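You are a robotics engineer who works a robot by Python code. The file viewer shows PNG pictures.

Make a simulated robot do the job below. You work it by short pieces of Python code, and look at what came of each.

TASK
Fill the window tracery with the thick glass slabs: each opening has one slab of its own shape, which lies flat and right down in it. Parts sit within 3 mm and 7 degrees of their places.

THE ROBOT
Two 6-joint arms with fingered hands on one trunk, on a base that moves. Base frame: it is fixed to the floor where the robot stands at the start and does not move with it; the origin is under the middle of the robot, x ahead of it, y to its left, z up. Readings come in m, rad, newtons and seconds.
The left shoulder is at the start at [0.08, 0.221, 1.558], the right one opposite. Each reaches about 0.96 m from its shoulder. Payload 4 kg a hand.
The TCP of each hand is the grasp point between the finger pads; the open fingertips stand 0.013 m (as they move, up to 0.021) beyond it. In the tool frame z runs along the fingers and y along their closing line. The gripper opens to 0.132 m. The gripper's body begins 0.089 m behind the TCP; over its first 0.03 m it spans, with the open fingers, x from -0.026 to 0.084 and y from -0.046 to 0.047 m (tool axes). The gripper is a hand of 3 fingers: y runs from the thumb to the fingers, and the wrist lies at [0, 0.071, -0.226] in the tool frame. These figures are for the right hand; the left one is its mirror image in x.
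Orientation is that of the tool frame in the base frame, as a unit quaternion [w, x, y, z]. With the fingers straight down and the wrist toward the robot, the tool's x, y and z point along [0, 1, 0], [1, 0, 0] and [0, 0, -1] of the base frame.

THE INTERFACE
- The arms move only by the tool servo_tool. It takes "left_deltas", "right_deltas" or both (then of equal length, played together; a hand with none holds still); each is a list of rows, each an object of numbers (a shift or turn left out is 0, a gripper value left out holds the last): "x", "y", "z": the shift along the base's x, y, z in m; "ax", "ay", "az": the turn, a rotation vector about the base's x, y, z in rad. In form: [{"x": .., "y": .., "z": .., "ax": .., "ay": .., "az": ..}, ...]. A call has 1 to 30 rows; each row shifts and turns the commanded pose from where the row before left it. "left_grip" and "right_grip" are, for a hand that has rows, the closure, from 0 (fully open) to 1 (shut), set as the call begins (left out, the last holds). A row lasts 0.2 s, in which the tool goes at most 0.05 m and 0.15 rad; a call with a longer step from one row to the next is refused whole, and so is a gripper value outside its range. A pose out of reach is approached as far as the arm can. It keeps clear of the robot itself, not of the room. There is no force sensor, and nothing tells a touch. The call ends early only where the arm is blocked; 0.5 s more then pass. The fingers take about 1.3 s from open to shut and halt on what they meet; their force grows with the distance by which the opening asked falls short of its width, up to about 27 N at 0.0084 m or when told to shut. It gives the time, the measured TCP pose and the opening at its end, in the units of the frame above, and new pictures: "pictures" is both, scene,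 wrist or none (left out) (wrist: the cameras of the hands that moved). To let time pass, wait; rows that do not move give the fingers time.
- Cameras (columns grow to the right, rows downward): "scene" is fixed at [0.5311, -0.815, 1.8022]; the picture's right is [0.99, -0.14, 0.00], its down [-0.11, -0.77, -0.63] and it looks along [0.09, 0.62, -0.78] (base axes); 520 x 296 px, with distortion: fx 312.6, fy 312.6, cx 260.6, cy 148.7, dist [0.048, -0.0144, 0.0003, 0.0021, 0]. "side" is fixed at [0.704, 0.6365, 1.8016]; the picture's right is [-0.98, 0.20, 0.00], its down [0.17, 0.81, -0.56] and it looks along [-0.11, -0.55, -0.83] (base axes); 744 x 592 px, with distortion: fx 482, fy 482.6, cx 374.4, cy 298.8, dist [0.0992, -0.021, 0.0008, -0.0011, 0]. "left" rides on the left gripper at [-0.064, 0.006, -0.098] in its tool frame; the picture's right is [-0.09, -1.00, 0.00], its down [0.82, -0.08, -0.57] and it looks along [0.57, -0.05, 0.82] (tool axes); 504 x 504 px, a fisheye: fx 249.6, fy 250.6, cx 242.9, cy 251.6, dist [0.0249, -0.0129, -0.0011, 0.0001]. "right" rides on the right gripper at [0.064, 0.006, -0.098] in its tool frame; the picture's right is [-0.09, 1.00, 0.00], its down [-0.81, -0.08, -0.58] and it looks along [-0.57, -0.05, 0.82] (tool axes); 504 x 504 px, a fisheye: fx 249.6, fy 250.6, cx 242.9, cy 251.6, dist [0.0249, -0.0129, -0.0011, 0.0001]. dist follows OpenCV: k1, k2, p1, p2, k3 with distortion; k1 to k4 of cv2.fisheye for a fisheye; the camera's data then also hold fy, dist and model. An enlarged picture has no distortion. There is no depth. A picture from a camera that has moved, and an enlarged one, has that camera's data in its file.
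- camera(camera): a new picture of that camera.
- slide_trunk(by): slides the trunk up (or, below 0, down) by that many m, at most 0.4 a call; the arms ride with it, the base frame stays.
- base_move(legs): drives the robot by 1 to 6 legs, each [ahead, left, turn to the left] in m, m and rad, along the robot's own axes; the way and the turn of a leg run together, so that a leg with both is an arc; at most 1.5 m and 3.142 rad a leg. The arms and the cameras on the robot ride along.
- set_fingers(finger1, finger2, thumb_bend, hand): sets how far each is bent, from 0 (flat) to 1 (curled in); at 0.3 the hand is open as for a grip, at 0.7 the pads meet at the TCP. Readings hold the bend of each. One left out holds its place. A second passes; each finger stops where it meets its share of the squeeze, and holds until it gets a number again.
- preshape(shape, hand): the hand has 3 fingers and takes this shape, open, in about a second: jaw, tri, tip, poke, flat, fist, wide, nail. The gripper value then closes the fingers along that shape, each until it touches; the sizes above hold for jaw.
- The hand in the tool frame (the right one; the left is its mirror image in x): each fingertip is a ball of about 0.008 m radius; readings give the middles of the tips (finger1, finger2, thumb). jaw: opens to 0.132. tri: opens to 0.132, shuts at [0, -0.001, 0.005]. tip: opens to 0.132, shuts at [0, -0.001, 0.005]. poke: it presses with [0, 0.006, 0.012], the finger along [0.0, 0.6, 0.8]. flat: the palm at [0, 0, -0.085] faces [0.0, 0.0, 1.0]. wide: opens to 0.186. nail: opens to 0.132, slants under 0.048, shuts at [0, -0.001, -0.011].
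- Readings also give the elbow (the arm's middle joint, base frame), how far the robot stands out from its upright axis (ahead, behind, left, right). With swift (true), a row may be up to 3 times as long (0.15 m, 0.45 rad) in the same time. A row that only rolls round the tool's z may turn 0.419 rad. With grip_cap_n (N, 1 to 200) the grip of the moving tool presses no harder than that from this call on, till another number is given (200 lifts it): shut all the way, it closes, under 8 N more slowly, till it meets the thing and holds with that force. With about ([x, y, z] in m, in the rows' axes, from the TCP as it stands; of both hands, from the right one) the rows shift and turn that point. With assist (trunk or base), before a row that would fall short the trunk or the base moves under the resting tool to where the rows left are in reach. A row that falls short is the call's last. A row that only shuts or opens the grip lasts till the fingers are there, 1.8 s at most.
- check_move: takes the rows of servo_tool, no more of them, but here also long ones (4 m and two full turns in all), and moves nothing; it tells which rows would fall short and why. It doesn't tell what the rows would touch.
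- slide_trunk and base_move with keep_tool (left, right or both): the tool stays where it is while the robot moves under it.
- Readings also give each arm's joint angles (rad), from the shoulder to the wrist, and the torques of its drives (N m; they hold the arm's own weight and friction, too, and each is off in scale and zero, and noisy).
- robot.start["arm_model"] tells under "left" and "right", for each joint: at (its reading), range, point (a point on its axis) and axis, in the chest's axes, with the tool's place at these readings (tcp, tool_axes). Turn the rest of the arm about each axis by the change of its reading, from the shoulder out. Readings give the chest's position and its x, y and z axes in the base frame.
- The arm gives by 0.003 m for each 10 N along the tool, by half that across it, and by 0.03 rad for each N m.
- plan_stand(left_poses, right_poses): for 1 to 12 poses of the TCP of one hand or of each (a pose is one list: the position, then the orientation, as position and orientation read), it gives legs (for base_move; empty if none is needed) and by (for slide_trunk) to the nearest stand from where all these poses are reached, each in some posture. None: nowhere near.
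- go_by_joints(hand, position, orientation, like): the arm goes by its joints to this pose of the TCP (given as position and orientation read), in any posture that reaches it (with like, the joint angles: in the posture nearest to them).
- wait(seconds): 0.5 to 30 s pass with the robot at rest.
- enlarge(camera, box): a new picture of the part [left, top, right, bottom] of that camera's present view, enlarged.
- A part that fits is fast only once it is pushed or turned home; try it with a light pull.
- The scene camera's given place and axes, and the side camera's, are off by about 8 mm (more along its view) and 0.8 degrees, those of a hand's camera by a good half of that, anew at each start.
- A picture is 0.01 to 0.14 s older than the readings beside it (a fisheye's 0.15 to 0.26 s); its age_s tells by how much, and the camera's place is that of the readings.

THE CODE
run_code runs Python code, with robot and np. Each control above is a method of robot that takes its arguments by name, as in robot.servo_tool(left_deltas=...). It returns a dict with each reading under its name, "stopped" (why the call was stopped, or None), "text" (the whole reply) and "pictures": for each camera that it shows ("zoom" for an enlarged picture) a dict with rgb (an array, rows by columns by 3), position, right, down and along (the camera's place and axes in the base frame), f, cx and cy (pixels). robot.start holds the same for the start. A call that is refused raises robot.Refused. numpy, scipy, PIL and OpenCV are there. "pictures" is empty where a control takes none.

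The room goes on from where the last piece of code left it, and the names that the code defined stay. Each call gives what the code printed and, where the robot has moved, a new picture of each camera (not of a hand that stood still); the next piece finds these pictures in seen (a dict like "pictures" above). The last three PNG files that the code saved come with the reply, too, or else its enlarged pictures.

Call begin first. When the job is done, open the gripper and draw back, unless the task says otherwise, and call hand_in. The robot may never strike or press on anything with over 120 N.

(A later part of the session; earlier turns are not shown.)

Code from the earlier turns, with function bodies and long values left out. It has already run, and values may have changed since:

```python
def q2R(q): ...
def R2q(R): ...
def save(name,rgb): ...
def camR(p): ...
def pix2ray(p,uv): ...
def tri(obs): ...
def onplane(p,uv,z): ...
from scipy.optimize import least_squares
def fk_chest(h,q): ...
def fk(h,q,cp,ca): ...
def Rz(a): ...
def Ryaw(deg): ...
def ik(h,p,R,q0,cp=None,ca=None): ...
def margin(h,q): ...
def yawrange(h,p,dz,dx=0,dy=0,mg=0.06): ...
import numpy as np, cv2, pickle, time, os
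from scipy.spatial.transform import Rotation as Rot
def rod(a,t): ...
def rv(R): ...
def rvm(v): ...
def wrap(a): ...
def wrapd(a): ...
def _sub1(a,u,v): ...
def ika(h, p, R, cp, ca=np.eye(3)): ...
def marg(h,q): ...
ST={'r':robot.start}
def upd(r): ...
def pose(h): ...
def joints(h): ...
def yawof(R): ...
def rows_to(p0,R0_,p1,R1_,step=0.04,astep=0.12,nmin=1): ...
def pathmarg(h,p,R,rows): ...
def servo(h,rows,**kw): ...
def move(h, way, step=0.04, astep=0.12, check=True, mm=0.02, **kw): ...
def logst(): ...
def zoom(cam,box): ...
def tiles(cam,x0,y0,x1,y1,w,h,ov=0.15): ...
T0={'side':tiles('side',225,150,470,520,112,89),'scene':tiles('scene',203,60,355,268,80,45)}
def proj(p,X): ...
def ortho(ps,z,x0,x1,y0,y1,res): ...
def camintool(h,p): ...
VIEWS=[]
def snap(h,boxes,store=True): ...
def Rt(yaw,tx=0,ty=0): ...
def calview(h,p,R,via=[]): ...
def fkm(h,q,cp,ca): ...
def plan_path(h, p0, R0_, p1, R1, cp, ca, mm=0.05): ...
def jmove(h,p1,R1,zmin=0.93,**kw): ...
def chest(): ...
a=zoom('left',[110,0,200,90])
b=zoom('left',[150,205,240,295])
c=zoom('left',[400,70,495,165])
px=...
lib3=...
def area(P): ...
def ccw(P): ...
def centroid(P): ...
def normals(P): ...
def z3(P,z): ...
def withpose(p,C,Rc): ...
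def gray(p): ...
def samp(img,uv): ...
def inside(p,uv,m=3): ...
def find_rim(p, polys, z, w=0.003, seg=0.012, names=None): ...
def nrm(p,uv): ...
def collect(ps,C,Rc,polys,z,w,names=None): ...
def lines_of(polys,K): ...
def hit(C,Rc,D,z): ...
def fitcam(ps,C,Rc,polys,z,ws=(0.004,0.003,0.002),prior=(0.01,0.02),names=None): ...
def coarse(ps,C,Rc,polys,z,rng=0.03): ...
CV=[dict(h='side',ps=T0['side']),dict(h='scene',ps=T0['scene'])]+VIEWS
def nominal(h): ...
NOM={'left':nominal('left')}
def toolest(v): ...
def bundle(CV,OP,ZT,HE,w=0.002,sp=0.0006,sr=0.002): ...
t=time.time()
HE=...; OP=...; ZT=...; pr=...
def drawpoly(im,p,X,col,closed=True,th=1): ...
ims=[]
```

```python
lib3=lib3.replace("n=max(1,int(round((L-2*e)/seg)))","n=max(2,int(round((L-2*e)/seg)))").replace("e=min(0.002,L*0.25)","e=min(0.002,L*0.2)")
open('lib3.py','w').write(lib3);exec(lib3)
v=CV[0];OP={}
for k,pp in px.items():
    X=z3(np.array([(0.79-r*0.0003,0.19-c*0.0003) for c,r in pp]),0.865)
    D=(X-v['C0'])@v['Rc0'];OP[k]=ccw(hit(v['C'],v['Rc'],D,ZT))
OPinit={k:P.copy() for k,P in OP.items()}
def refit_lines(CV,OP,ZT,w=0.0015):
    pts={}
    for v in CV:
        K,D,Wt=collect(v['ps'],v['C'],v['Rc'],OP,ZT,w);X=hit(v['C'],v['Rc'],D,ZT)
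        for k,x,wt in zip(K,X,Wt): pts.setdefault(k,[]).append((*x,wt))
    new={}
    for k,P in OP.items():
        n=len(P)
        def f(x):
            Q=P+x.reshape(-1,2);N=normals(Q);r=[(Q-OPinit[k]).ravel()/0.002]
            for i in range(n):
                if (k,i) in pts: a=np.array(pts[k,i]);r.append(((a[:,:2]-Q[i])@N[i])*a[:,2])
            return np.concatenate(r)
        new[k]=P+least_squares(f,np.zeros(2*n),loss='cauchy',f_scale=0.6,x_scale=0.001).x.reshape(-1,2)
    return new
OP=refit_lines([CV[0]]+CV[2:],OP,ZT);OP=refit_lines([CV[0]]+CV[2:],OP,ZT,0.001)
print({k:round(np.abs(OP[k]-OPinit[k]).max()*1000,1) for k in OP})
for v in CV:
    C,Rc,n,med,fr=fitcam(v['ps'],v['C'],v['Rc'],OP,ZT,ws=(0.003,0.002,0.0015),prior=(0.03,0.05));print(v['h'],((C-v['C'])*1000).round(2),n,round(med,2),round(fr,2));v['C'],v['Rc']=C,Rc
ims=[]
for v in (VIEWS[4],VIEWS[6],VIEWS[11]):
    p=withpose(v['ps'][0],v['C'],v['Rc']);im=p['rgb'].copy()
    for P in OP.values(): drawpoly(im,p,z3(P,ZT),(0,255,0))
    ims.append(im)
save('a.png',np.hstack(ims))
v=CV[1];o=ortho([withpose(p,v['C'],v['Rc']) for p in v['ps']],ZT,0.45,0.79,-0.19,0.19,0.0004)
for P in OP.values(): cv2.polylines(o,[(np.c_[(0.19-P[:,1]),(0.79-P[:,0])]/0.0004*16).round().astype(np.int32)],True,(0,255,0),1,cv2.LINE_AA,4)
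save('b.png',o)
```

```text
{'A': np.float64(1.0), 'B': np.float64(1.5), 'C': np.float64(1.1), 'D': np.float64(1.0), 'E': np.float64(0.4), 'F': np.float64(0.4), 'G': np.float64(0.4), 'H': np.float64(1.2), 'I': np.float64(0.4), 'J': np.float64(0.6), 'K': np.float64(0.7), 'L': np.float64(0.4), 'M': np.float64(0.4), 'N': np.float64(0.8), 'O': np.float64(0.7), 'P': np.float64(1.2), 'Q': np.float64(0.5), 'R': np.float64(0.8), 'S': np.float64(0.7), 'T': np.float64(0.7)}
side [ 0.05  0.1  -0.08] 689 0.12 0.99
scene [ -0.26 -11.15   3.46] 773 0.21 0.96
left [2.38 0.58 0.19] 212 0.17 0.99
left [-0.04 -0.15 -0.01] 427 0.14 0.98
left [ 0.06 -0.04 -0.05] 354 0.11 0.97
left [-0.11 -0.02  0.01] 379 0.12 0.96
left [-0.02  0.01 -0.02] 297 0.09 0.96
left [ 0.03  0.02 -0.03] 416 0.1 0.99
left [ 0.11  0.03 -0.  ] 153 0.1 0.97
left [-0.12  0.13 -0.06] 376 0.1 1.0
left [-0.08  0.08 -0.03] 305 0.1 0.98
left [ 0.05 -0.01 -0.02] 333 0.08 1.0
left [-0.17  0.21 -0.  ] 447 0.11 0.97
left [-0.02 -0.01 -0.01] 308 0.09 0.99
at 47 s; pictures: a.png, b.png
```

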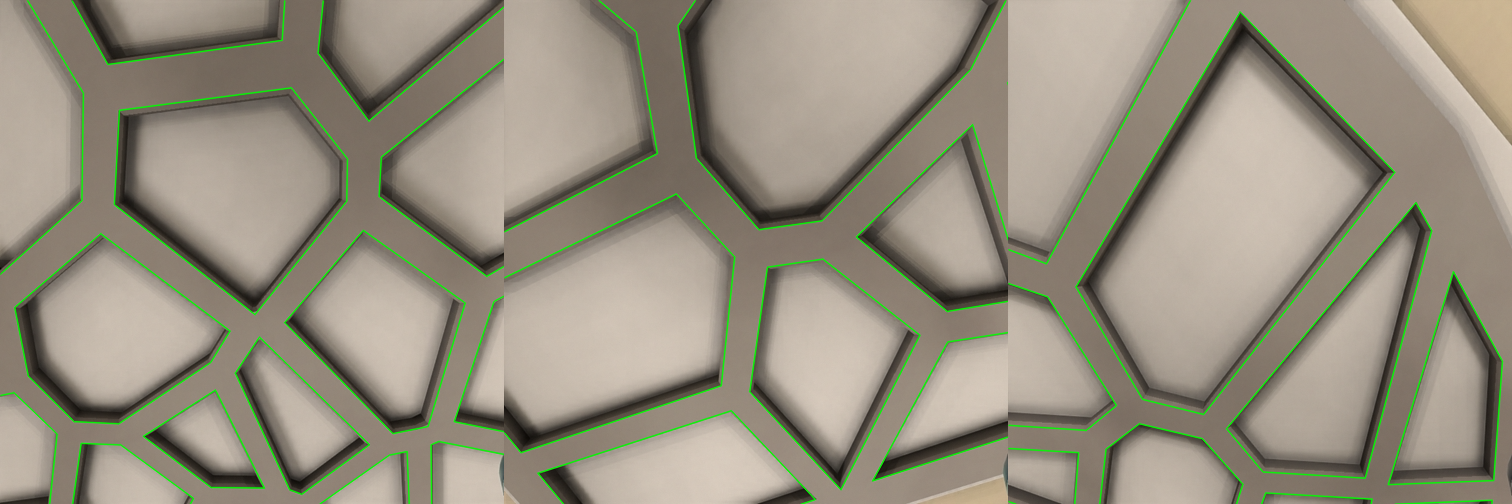

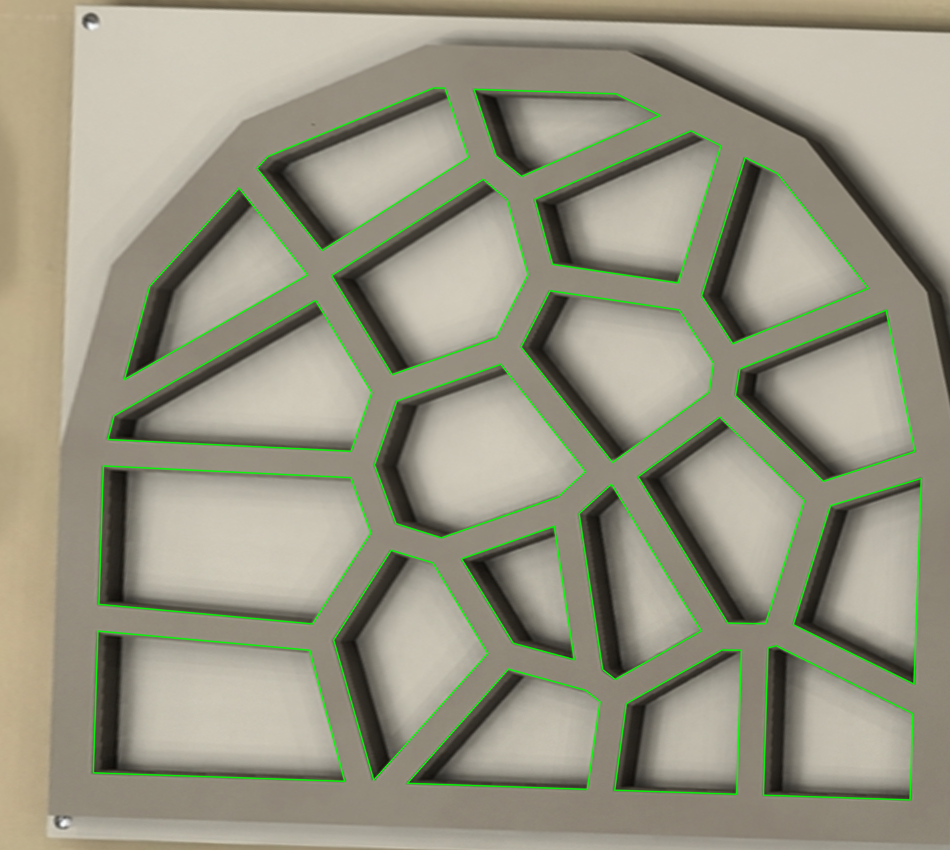

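```python
move('left',[([0.58,0.10,1.0],Rt(-140))])
print(jmove('left',[0.45,0.57,1.03],Rt(-90)))
print(jmove('right',[0.50,-0.52,1.0],Rt(70)))
print(jmove('right',[0.58,0.0,1.0],Rt(130)))
calview('right',[0.58,0.0,1.0],Rt(130))
calview('right',[0.56,0.04,0.95],Rt(110))
calview('right',[0.6,-0.04,0.96],Rt(175))
calview('right',[0.6,0.0,1.05],Rt(150,0,20))
calview('right',[0.6,-0.08,0.93],Rt(150))
```

```text
[-1.9    -1.     -0.8     0.1146  0.     -0.2292]
[-0.4     0.9     0.8     0.1128 -0.0199  0.077 ]
[-3.1     1.6     0.2     0.2154  0.0784 -0.2297]
right [0.58 0.   1.  ] [ 2.8 -0.6  2.  -0.3 -0.1  0.2] [-0.55  0.41  0.    1.26 -0.7  -1.55 -1.76]
right [0.56 0.04 0.95] [ 0.   0.4 -1.8 -0.1 -0.2 -0.1] [-0.62  0.53  0.    0.92 -0.67 -1.65 -1.28]
right [ 0.6  -0.04  0.96] [ 0.2 -0.6 -0.5 -0.1  0.3 -0.1] [-0.39  0.28  0.    1.33 -0.36 -1.01 -2.56]
right [0.6  0.   1.05] [ 0.3 -0.9 -0.4  0.1 -0.1  0.4] [-0.57  0.6   0.    1.06 -0.76 -1.57 -2.21]
right [ 0.6  -0.08  0.93] [-0.3  0.3 -0.3 -0.1  0.1  0.1] [-0.37  0.3   0.    1.22 -0.59 -1.11 -2.09]
at 71 s; pictures: scene, right, left, side, 137_zoom.png, 141_zoom.png, 142_zoom.png
```

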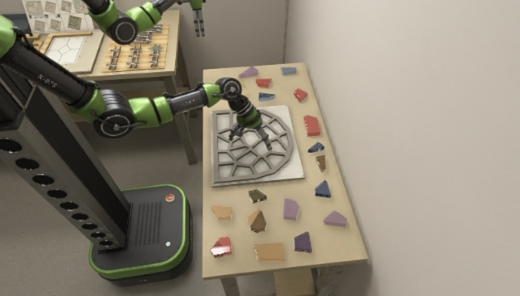

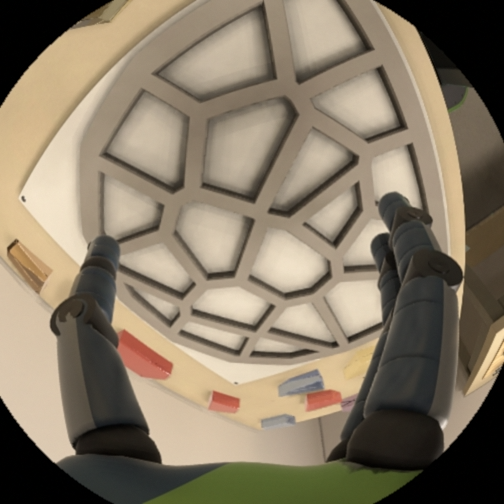

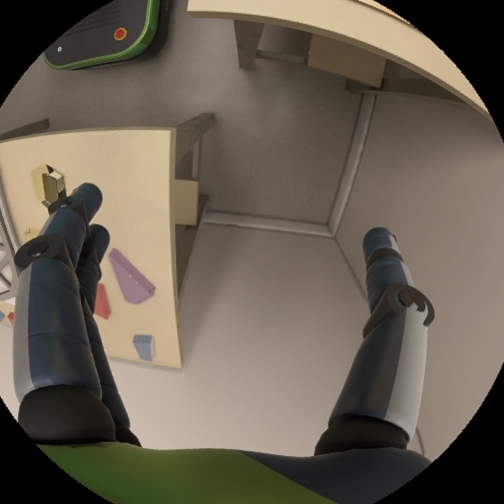

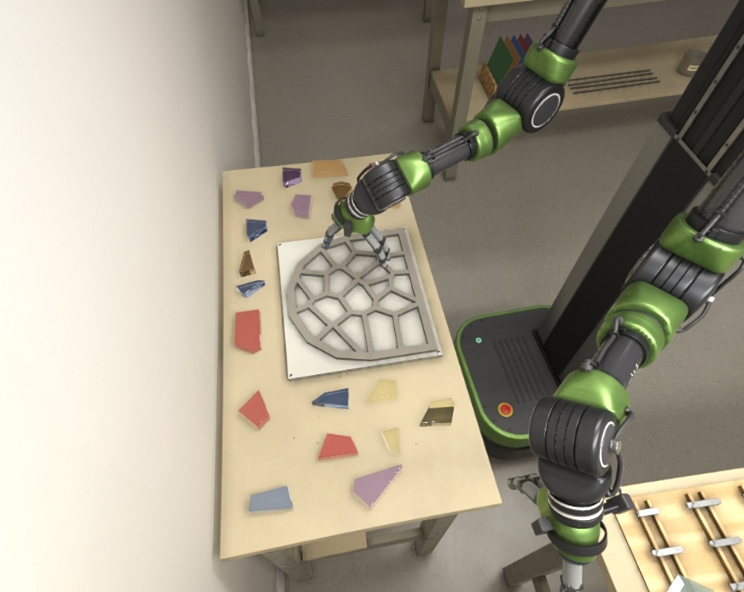

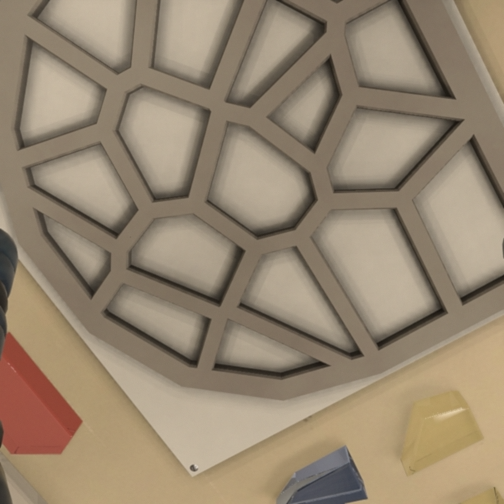

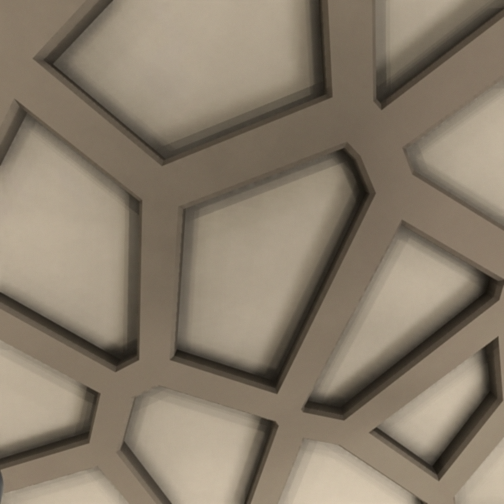

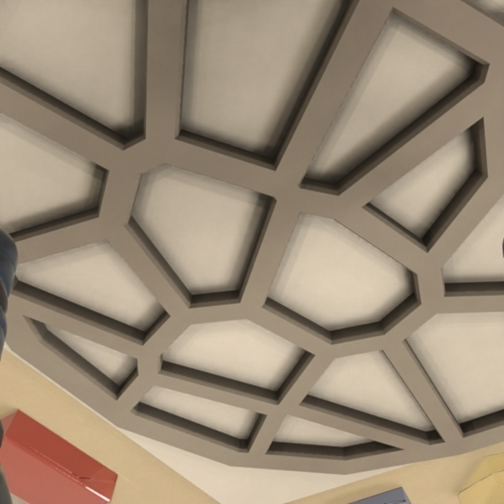

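```python
Tred=tiles('scene',200,215,290,268,60,34)
move('right',[([0.6,-0.05,1.0],Rt(150))])
print(jmove('right',[0.60,0.0,1.05],Rt(-90)))
calview('right',[0.60,0.0,1.05],Rt(-90))
calview('right',[0.62,-0.05,0.97],Rt(-120))
calview('right',[0.60,-0.05,1.0],Rt(-135,0,25))
calview('right',[0.60,0.03,0.95],Rt(-70))
calview('right',[0.58,0.0,1.02],Rt(-90,15,20))
calview('right',[0.57,-0.05,0.93],Rt(-70))
def locate(v,ws=(0.005,0.004,0.003,0.002,0.0015)):
    p=v['ps'][0];C,Rc=p['position'].copy(),camR(p);U,_,Vt=np.linalg.svd(Rc);Rc=U@Vt;v['C0'],v['Rc0']=C,Rc
    C1=coarse(v['ps'],C,Rc,OP,ZT)
    C2,R2,n,med,fr=fitcam(v['ps'],C1,Rc,OP,ZT,ws=ws,prior=(0.03,0.03))
    v['C'],v['Rc']=C2,R2
    print(v['h'],((C2-C)*1000).round(1),np.degrees(rv(R2@Rc.T)).round(2),n,round(med,2),round(fr,2))
for v in VIEWS[12:]: locate(v)
save('a.png',np.zeros((8,8,3)))
```

```text
[-0.4     0.2     0.1    -0.3438 -0.2292 -0.3438]
right [0.6  0.   1.05] [-0.9 -0.  -0.4  0.1  0.3  0.1] [-0.28  0.45  0.    1.35  0.67 -1.57  1.93]
right [ 0.62 -0.05  0.97] [ 0.1 -1.6  0.7  0.1  0.3  0.1] [-0.21  0.37  0.    1.24  0.55 -1.16  2.19]
right [ 0.6  -0.05  1.  ] [-0.6 -1.1 -2.  -0.   0.1  0.2] [-0.44  0.16  0.    1.55 -0.1  -0.91  2.66]
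right [0.6  0.03 0.95] [ 1.   2.1  1.5 -0.1 -0.  -0.1] [-0.33  0.59  0.    0.82  0.7  -1.46  1.45]
right [0.58 0.   1.02] [ 0.8 -1.7 -1.7 -0.2 -0.2 -0.3] [-0.22  0.14  0.    1.58  0.9  -1.24  1.57]
right [ 0.57 -0.05  0.93] [-0.9  1.3  0.3 -0.   0.1  0. ] [-0.2   0.41  0.    1.06  0.69 -1.59  1.39]
right [ 3.1  3.1 -4.1] [-0.33 -0.45 -0.21] 357 0.13 0.97
right [ 2.   2.9 -3.8] [-0.49 -0.21 -0.19] 282 0.1 0.97
right [-0.4  4.7 -3.7] [ 0.07 -0.5  -0.15] 343 0.17 0.91
right [ 0.5  2.5 -4.2] [-0.24 -0.68  0.11] 473 0.17 0.93
right [ 1.9  4.9 -3.9] [-0.18 -0.43 -0.21] 306 0.17 0.93
right [-2.5 -0.2 -3.9] [ 0.54  0.01 -0.22] 417 0.16 0.97
right [-1.3  1.9 -3.8] [ 0.41 -0.2  -0.19] 348 0.15 0.89
right [ 0.4  1.9 -3.8] [ 0.38 -0.3   0.04] 413 0.16 0.94
right [-1.9 -0.9 -3.4] [ 0.41  0.1  -0.17] 269 0.12 0.97
right [ 0.8  2.4 -3.2] [0.65 0.12 0.05] 369 0.18 0.95
right [-1.2 -0.  -2.5] [ 0.37  0.28 -0.22] 220 0.09 0.96
at 98 s; pictures: scene, right, side, a.png
```

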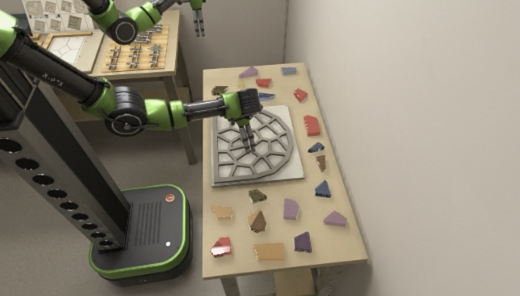

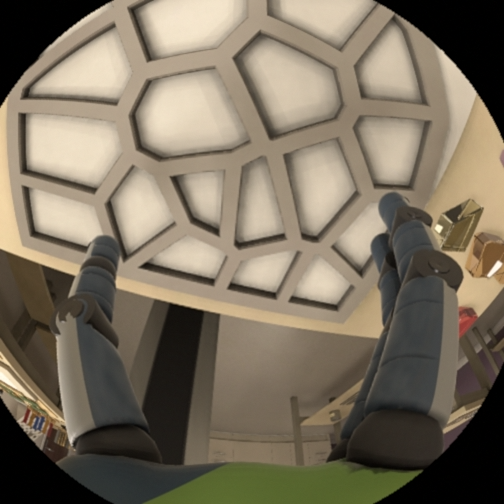

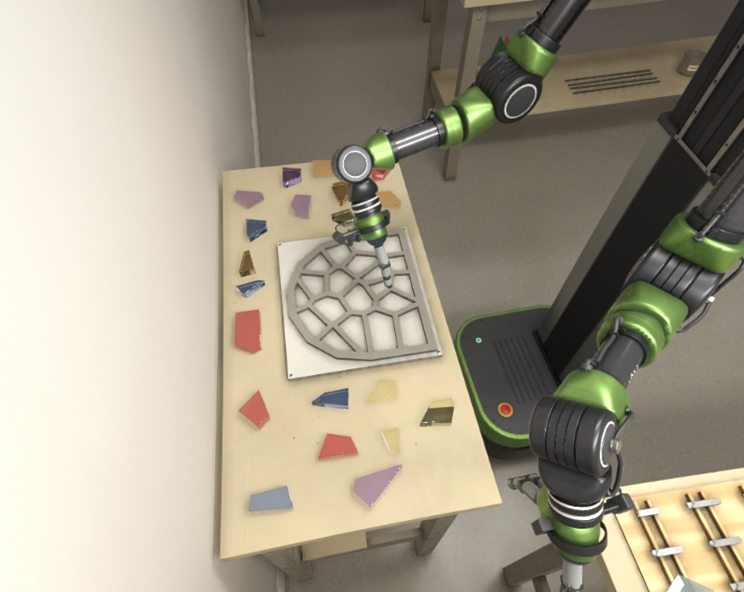

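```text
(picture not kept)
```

```python
CV=CV[:2]+VIEWS
OP=refit_lines(CV,OP,ZT,0.001)
for v in CV: v['C'],v['Rc'],*_=fitcam(v['ps'],v['C'],v['Rc'],OP,ZT,ws=(0.0012,),prior=(0.05,0.05))
NOM['right']=nominal('right');HE['right']=(NOM['right'][0].copy(),NOM['right'][1].copy())
c0=np.array([0.62,0,ZT])
def sim(x,X): return c0+x[:3]+(1+x[3])*((X-c0)@rvm(x[4:7]).T)
vs=VIEWS[1:];te=[toolest(v) for v in vs]
def f(x):
    r=[]
    for v,t in zip(vs,te):
        o=7 if v['h']=='left' else 13;tc=NOM[v['h']][0]+x[o:o+3];Rm=rvm(x[o+3:o+6])@NOM[v['h']][1]
        C=sim(x,v['C']);Rc=rvm(x[4:7])@v['Rc'];R=Rc@Rm.T
        r.append(np.r_[(C-R@tc-t[0])/0.0006,rv(R@t[1].T)/0.001])
    return np.concatenate(r)
s=least_squares(f,np.zeros(19),x_scale=0.001);sd=np.sqrt(np.diag(np.linalg.inv(s.jac.T@s.jac)))
print((s.x*1000).round(2));print((sd*1000).round(2));print((s.fun.reshape(-1,6)*[.6,.6,.6,.057,.057,.057]).std(0))
for h,o in (('left',7),('right',13)): HE[h]=(NOM[h][0]+s.x[o:o+3],rvm(s.x[o+3:o+6])@NOM[h][1]);print(h,HE[h][0])
xs=s.x.copy()
def toolcam(h,p): return withpose(p,HE[h][0],HE[h][1])
ims=[]
for h,boxes in (('left',[[55,170,135,270],[345,210,415,280]]),('right',[[355,180,435,270],[70,220,140,290]])):
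    for b in boxes:
        p=toolcam(h,zoom(h,b));im=p['rgb'].copy()
        for c in ST['r'][h+'_fingertips']:
            c=np.array(c);d=c-p['position'];L=np.linalg.norm(d);d/=L;u=np.cross(d,[0,0,1]);u/=np.linalg.norm(u);w=np.cross(d,u);a=np.linspace(0,6.283,40)[:,None]
            drawpoly(im,p,c+0.008*(np.cos(a)*u+np.sin(a)*w),(0,255,0))
        ims.append(im)
save('a.png',np.hstack(ims)[:,:,:])
```

```text
right nominal [ 0.0645  0.0062 -0.097 ] [0.0017 0.0011 0.0006] [0.1038 0.0657 0.0643]
[ 0.12 -0.5  -1.89  9.12  0.04  0.19 -0.9   5.97 -3.71  4.25  0.4  -1.07 -3.41 -2.03  0.39  3.51  8.79 -1.3   4.15]
[0.16 0.15 0.75 2.21 0.24 0.24 1.09 0.26 0.21 0.73 0.34 0.32 1.1  0.28 0.21 0.73 0.34 0.32 1.1 ]
[0.3397 0.6242 0.5094 0.0513 0.0518 0.0413]
left [-0.0577  0.0023 -0.0957]
right [ 0.0625  0.0066 -0.0935]
at 98 s; pictures: none, as the robot has not moved
```

View /workdir/runs/start0/a.png

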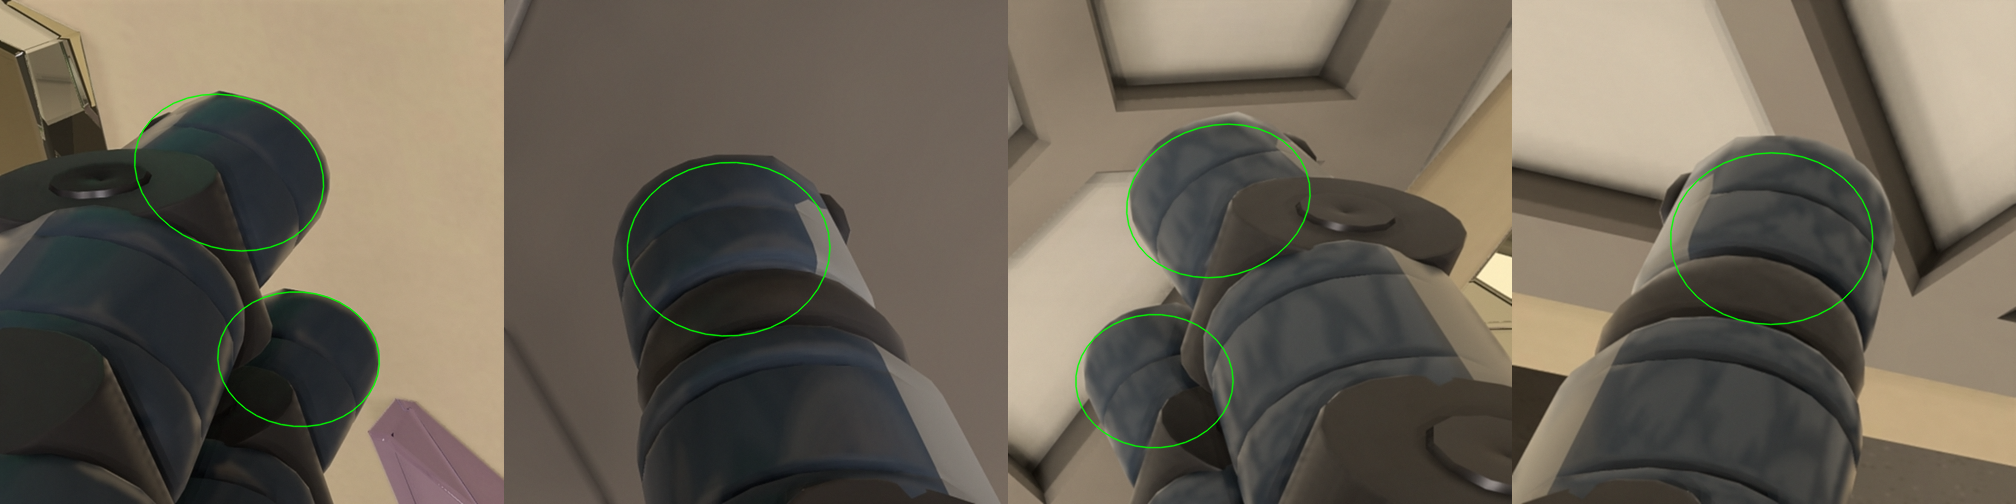

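```python
OP={k:sim(xs,z3(P,ZT))[:,:2] for k,P in OP.items()};OPinit={k:P.copy() for k,P in OP.items()}
for v in CV: v['C']=sim(xs,v['C']);v['Rc']=rvm(xs[4:7])@v['Rc']
ZT=ZT+xs[2]
for v in CV: v['C'],v['Rc'],*_=fitcam(v['ps'],v['C'],v['Rc'],OP,ZT,ws=(0.0012,),prior=(0.05,0.05))
print('ZT',ZT)
for v in CV[:2]: print(v['C']-v['C0'],np.degrees(rv(v['Rc']@v['Rc0'].T)))
off=np.arange(0.002,-0.016,-0.00005);tb=np.linspace(-0.8,1.2,101);acc=np.zeros((len(tb),len(off)));cnt=np.zeros(len(tb))
for v in VIEWS[1:]:
    for p0 in v['ps']:
        gray(p0);p=withpose(p0,v['C'],v['Rc'])
        for k,P in OP.items():
            N=normals(P)
            for i in range(len(P)):
                A,B=P[i],P[(i+1)%len(P)]
                if np.linalg.norm(B-A)<0.04: continue
                X=A+np.linspace(0.4,0.6,20)[:,None]*(B-A);XX=z3(X[:,None]+off[None,:,None]*N[i],ZT)
                if (XX[0,0]-p['position'])@p['along']<0.02: continue
                uv=proj(p,XX)
                if not inside(p,uv).all(): continue
                if np.linalg.norm(uv[10,0]-uv[10,-1])<35: continue
                tn=((A-v['C'][:2])@N[i])/(v['C'][2]-ZT)
                j=int(round((tn+0.8)/0.02))
                if 0<=j<len(tb): acc[j]+=np.abs(np.gradient(samp(p['g'],uv).mean(0)));cnt[j]+=1
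im=(acc/np.maximum(cnt,1)[:,None]);im=np.clip(im/np.percentile(im,99),0,1)**0.6*255
im=cv2.resize(im,(len(off)*2,len(tb)*6),interpolation=cv2.INTER_NEAREST);save('p1.png',im)
print('x: 40 px per mm, rim at x=80; y: tan=0 at 243, 300 px per unit')
```

```text
ZT 0.86052402714884
[0.0029 0.0016 0.0009] [-0.2571  0.2519 -0.1557]
[ 0.0001 -0.0028  0.0136] [-0.4033  0.1943 -0.3589]
x: 40 px per mm, rim at x=80; y: tan=0 at 243, 300 px per unit
at 98 s; pictures: p1.png
```

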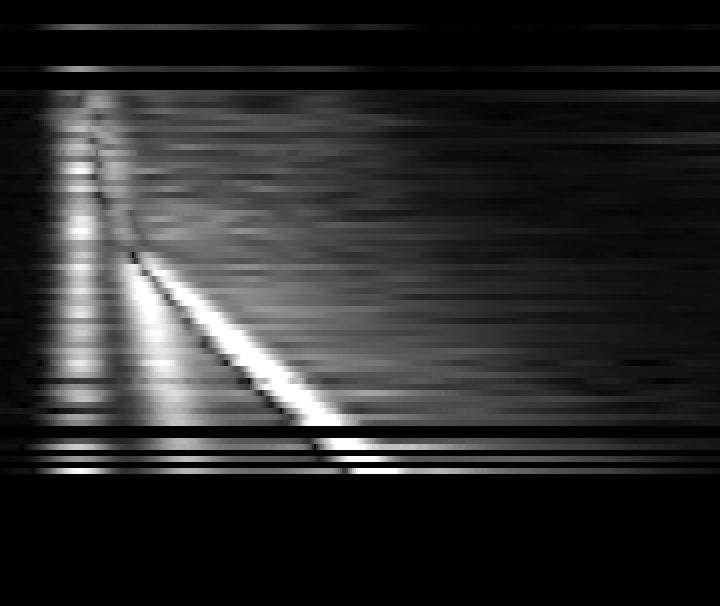

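```python
def oray(v,c,r):
    X=np.array([0.95-r*0.0006,0.5-c*0.0006,0.865]);d=v['Rc']@(v['Rc0'].T@(X-v['C0']));return v['C'],d/np.linalg.norm(d)
def tri2(a,b):
    A=np.zeros((3,3));bb=np.zeros(3);R_=[oray(CV[0],*a),oray(CV[1],*b)]
    for C,d in R_: M=np.eye(3)-np.outer(d,d);A+=M;bb+=M@C
    X=np.linalg.solve(A,bb);return X,np.linalg.norm(np.cross(X-R_[0][0],R_[0][1]))*2000
for a,b in [((322,258),(383,278)),((221,641),(284,659)),((892,94),(955,113)),((1195,662),(1265,678)),((290,329),(350,349))]: print('table',*tri2(a,b))
for a,b in [((846,96),(857,108)),((453,88),(463,101)),((1322,162),(1337,172)),((1618,350),(1635,360)),((455,459),(468,473)),((1639,494),(1657,506)),((314,365),(323,378))]: print('top',*tri2(a,b))
for a,b in [((543,272),(575,288)),((1148,291),(1184,305))]: print('screw',*tri2(a,b))
FIX={'side':(CV[0]['C'],CV[0]['Rc']),'scene':(CV[1]['C'],CV[1]['Rc'])}
PS={'side':[withpose(p,*FIX['side']) for p in T0['side']],'scene':[withpose(p,*FIX['scene']) for p in T0['scene']]}
PS['red']=[withpose(p,*FIX['scene']) for p in Tred]
```

```text
table [0.7954 0.2942 0.8394] 0.5128819729127966
table [0.5594 0.357  0.8398] 0.3112041330925891
table [ 0.8961 -0.0591  0.8394] 0.26011409490119275
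table [ 0.544  -0.2478  0.8393] 0.0352925498734399
table [0.7515 0.3142 0.84  ] 0.6756642984126164
top [ 0.8912 -0.0161  0.8602] 0.4291732495037907
top [0.8966 0.2219 0.8597] 0.3628085730258462
top [ 0.8511 -0.306   0.8598] 1.0207607009758628
top [ 0.7362 -0.4863  0.86  ] 0.14030004001062407
top [0.6716 0.221  0.8598] 0.85899015002416
top [ 0.648  -0.4991  0.8601] 1.510304783088136
top [0.7291 0.3066 0.8607] 0.07395312037405527
screw [0.7854 0.1636 0.8518] 0.49839810116177974
screw [ 0.7732 -0.2073  0.8516] 0.05187268845679156
at 98 s; pictures: none, as the robot has not moved
```

```python
ZTAB=0.8395;ZS=0.860
cent={1:(150,170),2:(450,140),3:(765,135),4:(960,155),5:(1090,145),6:(1275,200),7:(1460,180),8:(272,390),9:(425,400),10:(1370,410),11:(1565,390),12:(125,485),13:(255,570),14:(422,575),15:(1260,580),16:(1415,600),17:(1585,565),18:(310,740),19:(1330,780),20:(1525,800)}
SC={}
for k,(c,r) in cent.items():
    C,d=oray(CV[0],c,r);SC[k]=(C+d*(ZS-C[2])/d[2])[:2]
def patch(ps,c,z,half=0.075,res=0.0003): return ortho(ps,z,c[0]-half,c[0]+half,c[1]-half,c[1]+half,res)
def segm(o,res):
    f=cv2.GaussianBlur(o.astype(np.float32),(0,0),1.0)+5;l=np.log(f);ch=np.dstack([l[...,0]-l[...,1],l[...,1]-l[...,2]]);br=l.mean(2)
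    ok=o.sum(2)>0;n=o.shape[0];yy,xx=np.mgrid[:n,:n];ring=ok&(np.hypot(yy-n/2,xx-n/2)>n*0.3)&(ch[...,1]>0.2)&(ch[...,1]<0.4)
    bg=np.median(ch[ring],0);b=np.median(br[ring])
    m=((np.linalg.norm(ch-bg,axis=2)>0.1)|(br<b-0.45))&ok
    m=cv2.morphologyEx(m.astype(np.uint8),cv2.MORPH_OPEN,np.ones((5,5)))
    nl,lab=cv2.connectedComponents(m);w=lab[n//2-15:n//2+15,n//2-15:n//2+15];j=np.bincount(w[w>0]).argmax()
    return (lab==j)
def offs(P,d):
    # inset a convex ccw polygon by d (scalar or one value per edge)
    N=normals(P);c=(N*P).sum(1)-d;Q=np.array([[-5,-5],[5,-5],[5,5],[-5,5]],float)
    for n,cc in zip(N,c):
        s=Q@n-cc;out=[]
        for i in range(len(Q)):
            j=(i+1)%len(Q)
            if s[i]<=0: out.append(Q[i])
            if s[i]*s[j]<0: out.append(Q[i]+(Q[j]-Q[i])*s[i]/(s[i]-s[j]))
        Q=np.array(out)
    return Q
def R2(a): c,s=np.cos(a),np.sin(a);return np.array([[c,-s],[s,c]])
OC={k:centroid(offs(P,0.003)) for k,P in OP.items()}
ang=np.radians(np.arange(360));U=np.c_[np.cos(ang),np.sin(ang)]
def support(P): return ((P-centroid(P))@U.T).max(0)
SUP={k:support(offs(P,0.003)) for k,P in OP.items()}
TOP={};PAT={};M0={}
for k in SC:
    a=patch(PS['side'],SC[k],ZS);b=patch(PS['red'] if k==20 else PS['scene'],SC[k],ZS);PAT[k]=(a,b)
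    m=segm(a,0.0003)&segm(b,0.0003);rr,cc=np.nonzero(m);H=cv2.convexHull(np.c_[rr,cc].astype(np.int32))[:,0]
    P=ccw(SC[k]+0.075-H*0.0003);TOP[k]=P;s=support(P);res=[]
    for o,t in SUP.items():
        for mir in (0,1):
            tt=t[::-1] if mir else t
            e=[np.sqrt(np.mean((np.roll(tt,j)-s)**2)) for j in range(360)];j=int(np.argmin(e));res.append((round(e[j]*1000,2),o,mir,j,round((s.mean()-t.mean())*1000,2)))
    res.sort();M0[k]=res;print(k,centroid(P).round(3),[(float(a),b,c,d,float(e)) for a,b,c,d,e in res[:3]])
```

```text
Traceback (most recent call last):
  File "code24", line 35, in <module>
    m=segm(a,0.0003)&segm(b,0.0003);rr,cc=np.nonzero(m);H=cv2.convexHull(np.c_[rr,cc].astype(np.int32))[:,0]
      ~~~~^^^^^^^^^^
  File "code24", line 10, in segm
    ok=o.sum(2)>0;n=o.shape[0];yy,xx=np.mgrid[:n,:n];ring=ok&(np.hypot(yy-n/2,xx-n/2)>n*0.3)&(ch[...,1]>0.2)&(ch[...,1]<0.4)
                                                          ~~^^~~~~~~~~~~~~~~~~~~~~~~~~~~~~~~
ValueError: operands could not be broadcast together with shapes (500,501) (500,500)
at 98 s; pictures: none, as the robot has not moved
```

```python
def patch(ps,c,z,half=0.075,res=0.0003):
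    n=int(round(2*half/res));return ortho(ps,z,c[0]-half-res,c[0]+half,c[1]-half-res,c[1]+half,res)[:n,:n]
for k in SC:
    a=patch(PS['side'],SC[k],ZS);b=patch(PS['red'] if k==20 else PS['scene'],SC[k],ZS);PAT[k]=(a,b)
    m=segm(a,0.0003)&segm(b,0.0003);rr,cc=np.nonzero(m);H=cv2.convexHull(np.c_[rr,cc].astype(np.int32))[:,0]
    P=ccw(SC[k]+0.075-H*0.0003);TOP[k]=P;s=support(P);res=[]
    for o,t in SUP.items():
        for mir in (0,1):
            tt=t[::-1] if mir else t
            e=[np.sqrt(np.mean((np.roll(tt,j)-s)**2)) for j in range(360)];j=int(np.argmin(e));res.append((round(e[j]*1000,2),o,mir,j,round((s.mean()-t.mean())*1000,2)))
    res.sort();M0[k]=res;print(k,centroid(P).round(3),[(float(a),b,c,d,float(e)) for a,b,c,d,e in res[:3]])
```

```text
1 [0.845 0.404] [(1.05, 'A', 0, 60, 0.98), (2.9, 'A', 1, 295, 0.98), (3.47, 'F', 1, 348, 1.42)]
2 [0.864 0.227] [(1.07, 'G', 0, 222, 1.06), (2.48, 'C', 1, 211, 0.98), (3.18, 'E', 1, 332, 0.65)]
3 [0.867 0.033] [(1.39, 'L', 0, 180, 1.13), (3.11, 'L', 1, 358, 1.13), (4.04, 'K', 1, 352, 3.18)]
4 [ 0.859 -0.085] [(1.03, 'B', 0, 280, 1.0), (3.12, 'S', 0, 179, -2.59), (3.78, 'B', 1, 112, 1.0)]
5 [ 0.859 -0.159] [(0.45, 'S', 0, 246, 0.35), (2.62, 'S', 1, 283, 0.35), (3.55, 'N', 1, 39, -2.55)]
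6 [ 0.831 -0.275] [(0.91, 'D', 0, 50, 0.8), (2.22, 'E', 0, 337, -0.55), (2.73, 'P', 1, 119, -1.05)]
7 [ 0.842 -0.391] [(0.64, 'C', 0, 229, 0.62), (2.24, 'T', 1, 13, -0.47), (2.45, 'G', 1, 218, 0.7)]
8 [0.713 0.335] [(1.24, 'F', 0, 177, 1.19), (3.04, 'A', 1, 106, 0.75), (3.27, 'F', 1, 352, 1.19)]
9 [0.704 0.237] [(0.95, 'N', 0, 222, 0.88), (2.49, 'N', 1, 131, 0.88), (3.87, 'J', 0, 194, -1.34)]
10 [ 0.701 -0.334] [(0.71, 'O', 0, 133, 0.68), (2.78, 'Q', 1, 5, 0.57), (3.25, 'T', 1, 290, 2.47)]
11 [ 0.716 -0.454] [(0.67, 'E', 0, 332, 0.54), (2.31, 'P', 1, 114, 0.05), (2.74, 'D', 0, 44, 1.89)]
12 [0.656 0.418] [(1.27, 'M', 0, 98, 1.13), (1.88, 'M', 1, 307, 1.13), (7.32, 'K', 0, 307, -3.21)]
13 [0.605 0.343] [(0.51, 'R', 0, 250, 0.1), (2.27, 'R', 1, 301, 0.1), (5.09, 'B', 1, 15, -2.83)]
14 [0.6   0.241] [(0.51, 'I', 0, 271, 0.44), (2.66, 'I', 1, 135, 0.44), (3.52, 'C', 0, 71, -1.69)]
15 [ 0.595 -0.267] [(0.37, 'H', 0, 15, 0.17), (3.36, 'H', 1, 108, 0.17), (3.52, 'I', 1, 95, -1.68)]
16 [ 0.584 -0.362] [(0.37, 'Q', 0, 170, 0.14), (2.81, 'O', 1, 41, 0.25), (3.42, 'O', 0, 337, 0.25)]
17 [ 0.607 -0.471] [(2.55, 'K', 0, 266, 2.32), (2.88, 'L', 1, 78, 0.27), (4.66, 'L', 0, 83, 0.27)]
18 [0.499 0.31 ] [(0.78, 'J', 0, 213, 0.73), (3.72, 'J', 1, 190, 0.73), (3.73, 'T', 0, 186, 1.19)]
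19 [ 0.472 -0.312] [(0.3, 'T', 0, 311, 0.26), (2.53, 'O', 1, 108, -1.53), (2.63, 'C', 1, 94, 1.35)]
20 [ 0.463 -0.432] [(0.89, 'P', 0, 146, 0.85), (2.84, 'E', 1, 289, 1.35), (3.05, 'P', 1, 263, 0.85)]
at 98 s; pictures: none, as the robot has not moved
```

```python
lib4=r'''
def lab(p):
    if 'l' not in p:
        l=np.log(cv2.GaussianBlur(p['rgb'].astype(np.float32),(0,0),0.8)+10);m=l.mean(2,keepdims=True);p['l']=m*0.6+(l-m)*1.5
    return p['l']
def sil_edges(P,Rs,ts,C,z0,z1):
    # 3D silhouette segments of a prism: (A,B,outward direction, tag)
    N=normals(P);c=Rs.T@(C-ts);n=len(P);fr=((c[:2]-P)*N).sum(1)>0;E=[]
    for i in range(n):
        z=z0 if fr[i] else z1;E.append((np.r_[P[i],z],np.r_[P[(i+1)%n],z],(i,'b' if fr[i] else 't')))
        if fr[i]!=fr[i-1]: E.append((np.r_[P[i],z0],np.r_[P[i],z1],(i,'v')))
    return E
def find_sil(p,P,Rs,ts,z0,z1,w,mask=None,first=True,seg=0.008):
    L_=lab(p);out=[];cen=proj(p,Rs@np.r_[centroid(P),(z0+z1)/2]+ts)
    for A,B,tag in sil_edges(P,Rs,ts,p['position'],z0,z1):
        L=np.linalg.norm(B-A)
        if L<0.004: continue
        e=min(0.002,L*0.2);n=max(2,int(round((L-2*e)/seg)));tt=np.linspace(e/L,1-e/L,n+1)
        for a,b in zip(tt,tt[1:]):
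            X=(A+np.linspace(a,b,16)[:,None]*(B-A))@Rs.T+ts;dep=(X[8]-p['position'])@p['along']
            if dep<0.02: continue
            uv=proj(p,X);d=uv[-1]-uv[0]
            if np.linalg.norm(d)<2: continue
            d/=np.linalg.norm(d);nn=np.array([d[1],-d[0]])
            if nn@(uv[8]-cen)<0: nn=-nn
            wp=max(3,w*p['f']/dep);off=np.arange(wp,-wp,-0.5);S_=uv[:,None]+off[None,:,None]*nn
            if not inside(p,S_).all(): continue
            if mask is not None and samp(mask,S_).max()>0: continue
            g=np.linalg.norm(np.gradient(samp(L_,S_).mean(0),axis=0),axis=1)*2
            th=max(0.02,(0.3 if first else 0.999)*g.max())
            c=np.where((g[1:-1]>=th)&(g[1:-1]>=g[:-2])&(g[1:-1]>g[2:]))[0]+1
            if len(c)==0: continue
            j=c[0];jj=j+0.5*(g[j-1]-g[j+1])/(g[j-1]-2*g[j]+g[j+1]);m=uv.mean(0)+(wp-jj*0.5)*nn
            ray=camR(p)@nrm(p,m[None])[0];pn=np.cross(X[0]-p['position'],X[-1]-p['position'])
            sg=np.sign(pn@(camR(p)@np.r_[nn,0]))
            out.append(dict(A=A,B=B,tag=tag,ray=ray/np.linalg.norm(ray),C=p['position'],uv=m,g=g[j],sg=sg,dist=np.linalg.norm(X[8]-p['position'])))
    return out
def packobs(O): return {k:np.array([o[k] for o in O]) for k in ('A','B','ray','C','sg','dist')}
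def silres(o,Rs,ts,A=None,B=None):
    A=(o['A'] if A is None else A)@Rs.T+ts;B=(o['B'] if B is None else B)@Rs.T+ts
    n=np.cross(A-o['C'],B-o['C']);n/=np.linalg.norm(n,axis=1,keepdims=True)
    return (n*o['ray']).sum(1)*o['dist']*o['sg']*1000   # mm, positive: picture lies outside the model
def drawslab(im,p,P,Rs,ts,z0,z1,col=(0,255,0),top=False):
    for A,B,t in sil_edges(P,Rs,ts,p['position'],z0,z1): drawpoly(im,p,np.array([A,B])@Rs.T+ts,col,False)
    if top: drawpoly(im,p,z3(P,z1)@Rs.T+ts,col)
def fitflat(ps,P,x,z,ws=(0.004,0.003,0.002,0.0012),masks=None):
    x=np.array(x,float)
    for w in ws:
        O=sum([find_sil(p,P,Rz(x[2]),np.r_[x[:2],z],Z0,Z1,w,None if masks is None else masks[i]) for i,p in enumerate(ps)],[]);o=packobs(O)
        f=lambda y: silres(o,Rz(y[2]),np.r_[y[:2],z])
        x=least_squares(f,x,loss='soft_l1',f_scale=0.4,x_scale=[.001,.001,.03]).x
        x=least_squares(f,x,loss='cauchy',f_scale=0.3,x_scale=[.001,.001,.03]).x
    return x,O,f(x)
'''
open('lib4.py','w').write(lib4);exec(lib4)
Z0,Z1=0.0005,0.0205
SL={}
for k in SC:
    _,o,_,j,_=M0[k][0]
    SL[o]=dict(n=k,P=offs(OP[o],0.003)-OC[o],x=np.r_[centroid(TOP[k]),np.radians(j)])
def near(ps,c): return [p for p in ps if inside(p,proj(p,np.r_[c[:2],0.85]),-150)]
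for o,s in SL.items():
    s['ps']=near(PS['side'],s['x'])+near(PS['red'] if o=='P' else PS['scene'],s['x'])
    s['x'],O,r=fitflat(s['ps'],s['P'],s['x'],ZTAB);s['O']=O;s['r']=r
    tg=np.array([a['tag'][1] for a in O])
    print(o,s['x'][:2].round(4),round(np.degrees(s['x'][2]),1),len(r),'med',{t:round(float(np.median(r[tg==t])),2) for t in 'tbv' if (tg==t).any()},'mad',np.median(np.abs(r)).round(2))
def show_slabs(keys,cam,name):
    ims=[]
    for o in keys:
        s=SL[o];ps=PS['red'] if (o=='P' and cam=='scene') else PS[cam];im=patch(ps,s['x'],ZS,0.063,0.00035);C=FIX[cam][0]
        for A,B,t in sil_edges(s['P'],Rz(s['x'][2]),np.r_[s['x'][:2],ZTAB],C,Z0,Z1):
            X=np.array([A,B])@Rz(s['x'][2]).T+np.r_[s['x'][:2],ZTAB];X=C+(X-C)*((ZS-C[2])/(X[:,2]-C[2]))[:,None]
            cv2.polylines(im,[((s['x'][:2]+0.063-X[:,:2])[:,::-1]/0.00035*16).round().astype(np.int32)],False,(0,255,0),1,cv2.LINE_AA,4)
        cv2.putText(im,o,(5,25),0,0.8,(0,0,0),2);ims.append(im)
    save(name,np.vstack([np.hstack(ims[i:i+5]) for i in range(0,len(ims),5)]))
show_slabs(sorted(SL),'side','p1.png')
```

```text
A [0.8451 0.4046] 59.9 77 med {'t': 0.11, 'b': 0.21, 'v': 0.54} mad 0.24
G [0.8639 0.2267] 222.1 110 med {'t': 0.47, 'b': 0.14, 'v': 0.62} mad 0.21
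L [0.8681 0.0334] 180.6 131 med {'t': 0.46, 'b': 0.12, 'v': 0.72} mad 0.26
B [ 0.8589 -0.0846] 279.9 63 med {'t': 0.18, 'b': 0.06, 'v': 0.76} mad 0.13
S [ 0.8589 -0.1591] 247.9 70 med {'t': 0.4, 'b': 0.25, 'v': 0.34} mad 0.38
D [ 0.8313 -0.2754] 50.2 82 med {'t': 0.33, 'b': 0.21, 'v': 0.45} mad 0.31
C [ 0.8417 -0.3915] 229.2 63 med {'t': 0.3, 'b': 0.18, 'v': 0.64} mad 0.28
F [0.7134 0.3346] 177.4 104 med {'t': 0.79, 'b': 0.09, 'v': 0.95} mad 0.44
N [0.703  0.2364] 222.0 128 med {'t': 0.22, 'b': 0.15, 'v': 0.09} mad 0.19
O [ 0.7018 -0.3339] 134.2 126 med {'t': 0.26, 'b': 0.38, 'v': 0.21} mad 0.28
E [ 0.7171 -0.4543] 332.9 97 med {'t': 0.2, 'b': 0.23, 'v': 0.09} mad 0.31
M [0.6559 0.418 ] 97.6 103 med {'t': 0.01, 'b': 0.29, 'v': 0.01} mad 0.2
R [0.6057 0.3431] 252.8 69 med {'t': 0.68, 'b': 0.24, 'v': 0.06} mad 0.43
I [0.5992 0.2404] 270.8 120 med {'t': 0.67, 'b': 0.12, 'v': 0.2} mad 0.33
H [ 0.5946 -0.267 ] 15.4 109 med {'t': 0.25, 'b': 0.29, 'v': 0.28} mad 0.29
Q [ 0.5848 -0.3625] 171.4 114 med {'t': 0.16, 'b': 0.02, 'v': -0.02} mad 0.27
K [ 0.6084 -0.468 ] 266.0 132 med {'t': 0.14, 'b': 0.42, 'v': -0.07} mad 0.39
J [0.4982 0.3096] 212.6 57 med {'t': 0.29, 'b': 0.04, 'v': 0.06} mad 0.18
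T [ 0.4707 -0.3111] 310.7 73 med {'t': 0.23, 'b': 0.16, 'v': -0.14} mad 0.2
P [ 0.4626 -0.4316] 146.1 93 med {'t': 0.22, 'b': 0.16, 'v': 0.47} mad 0.26
at 98 s; pictures: p1.png
```

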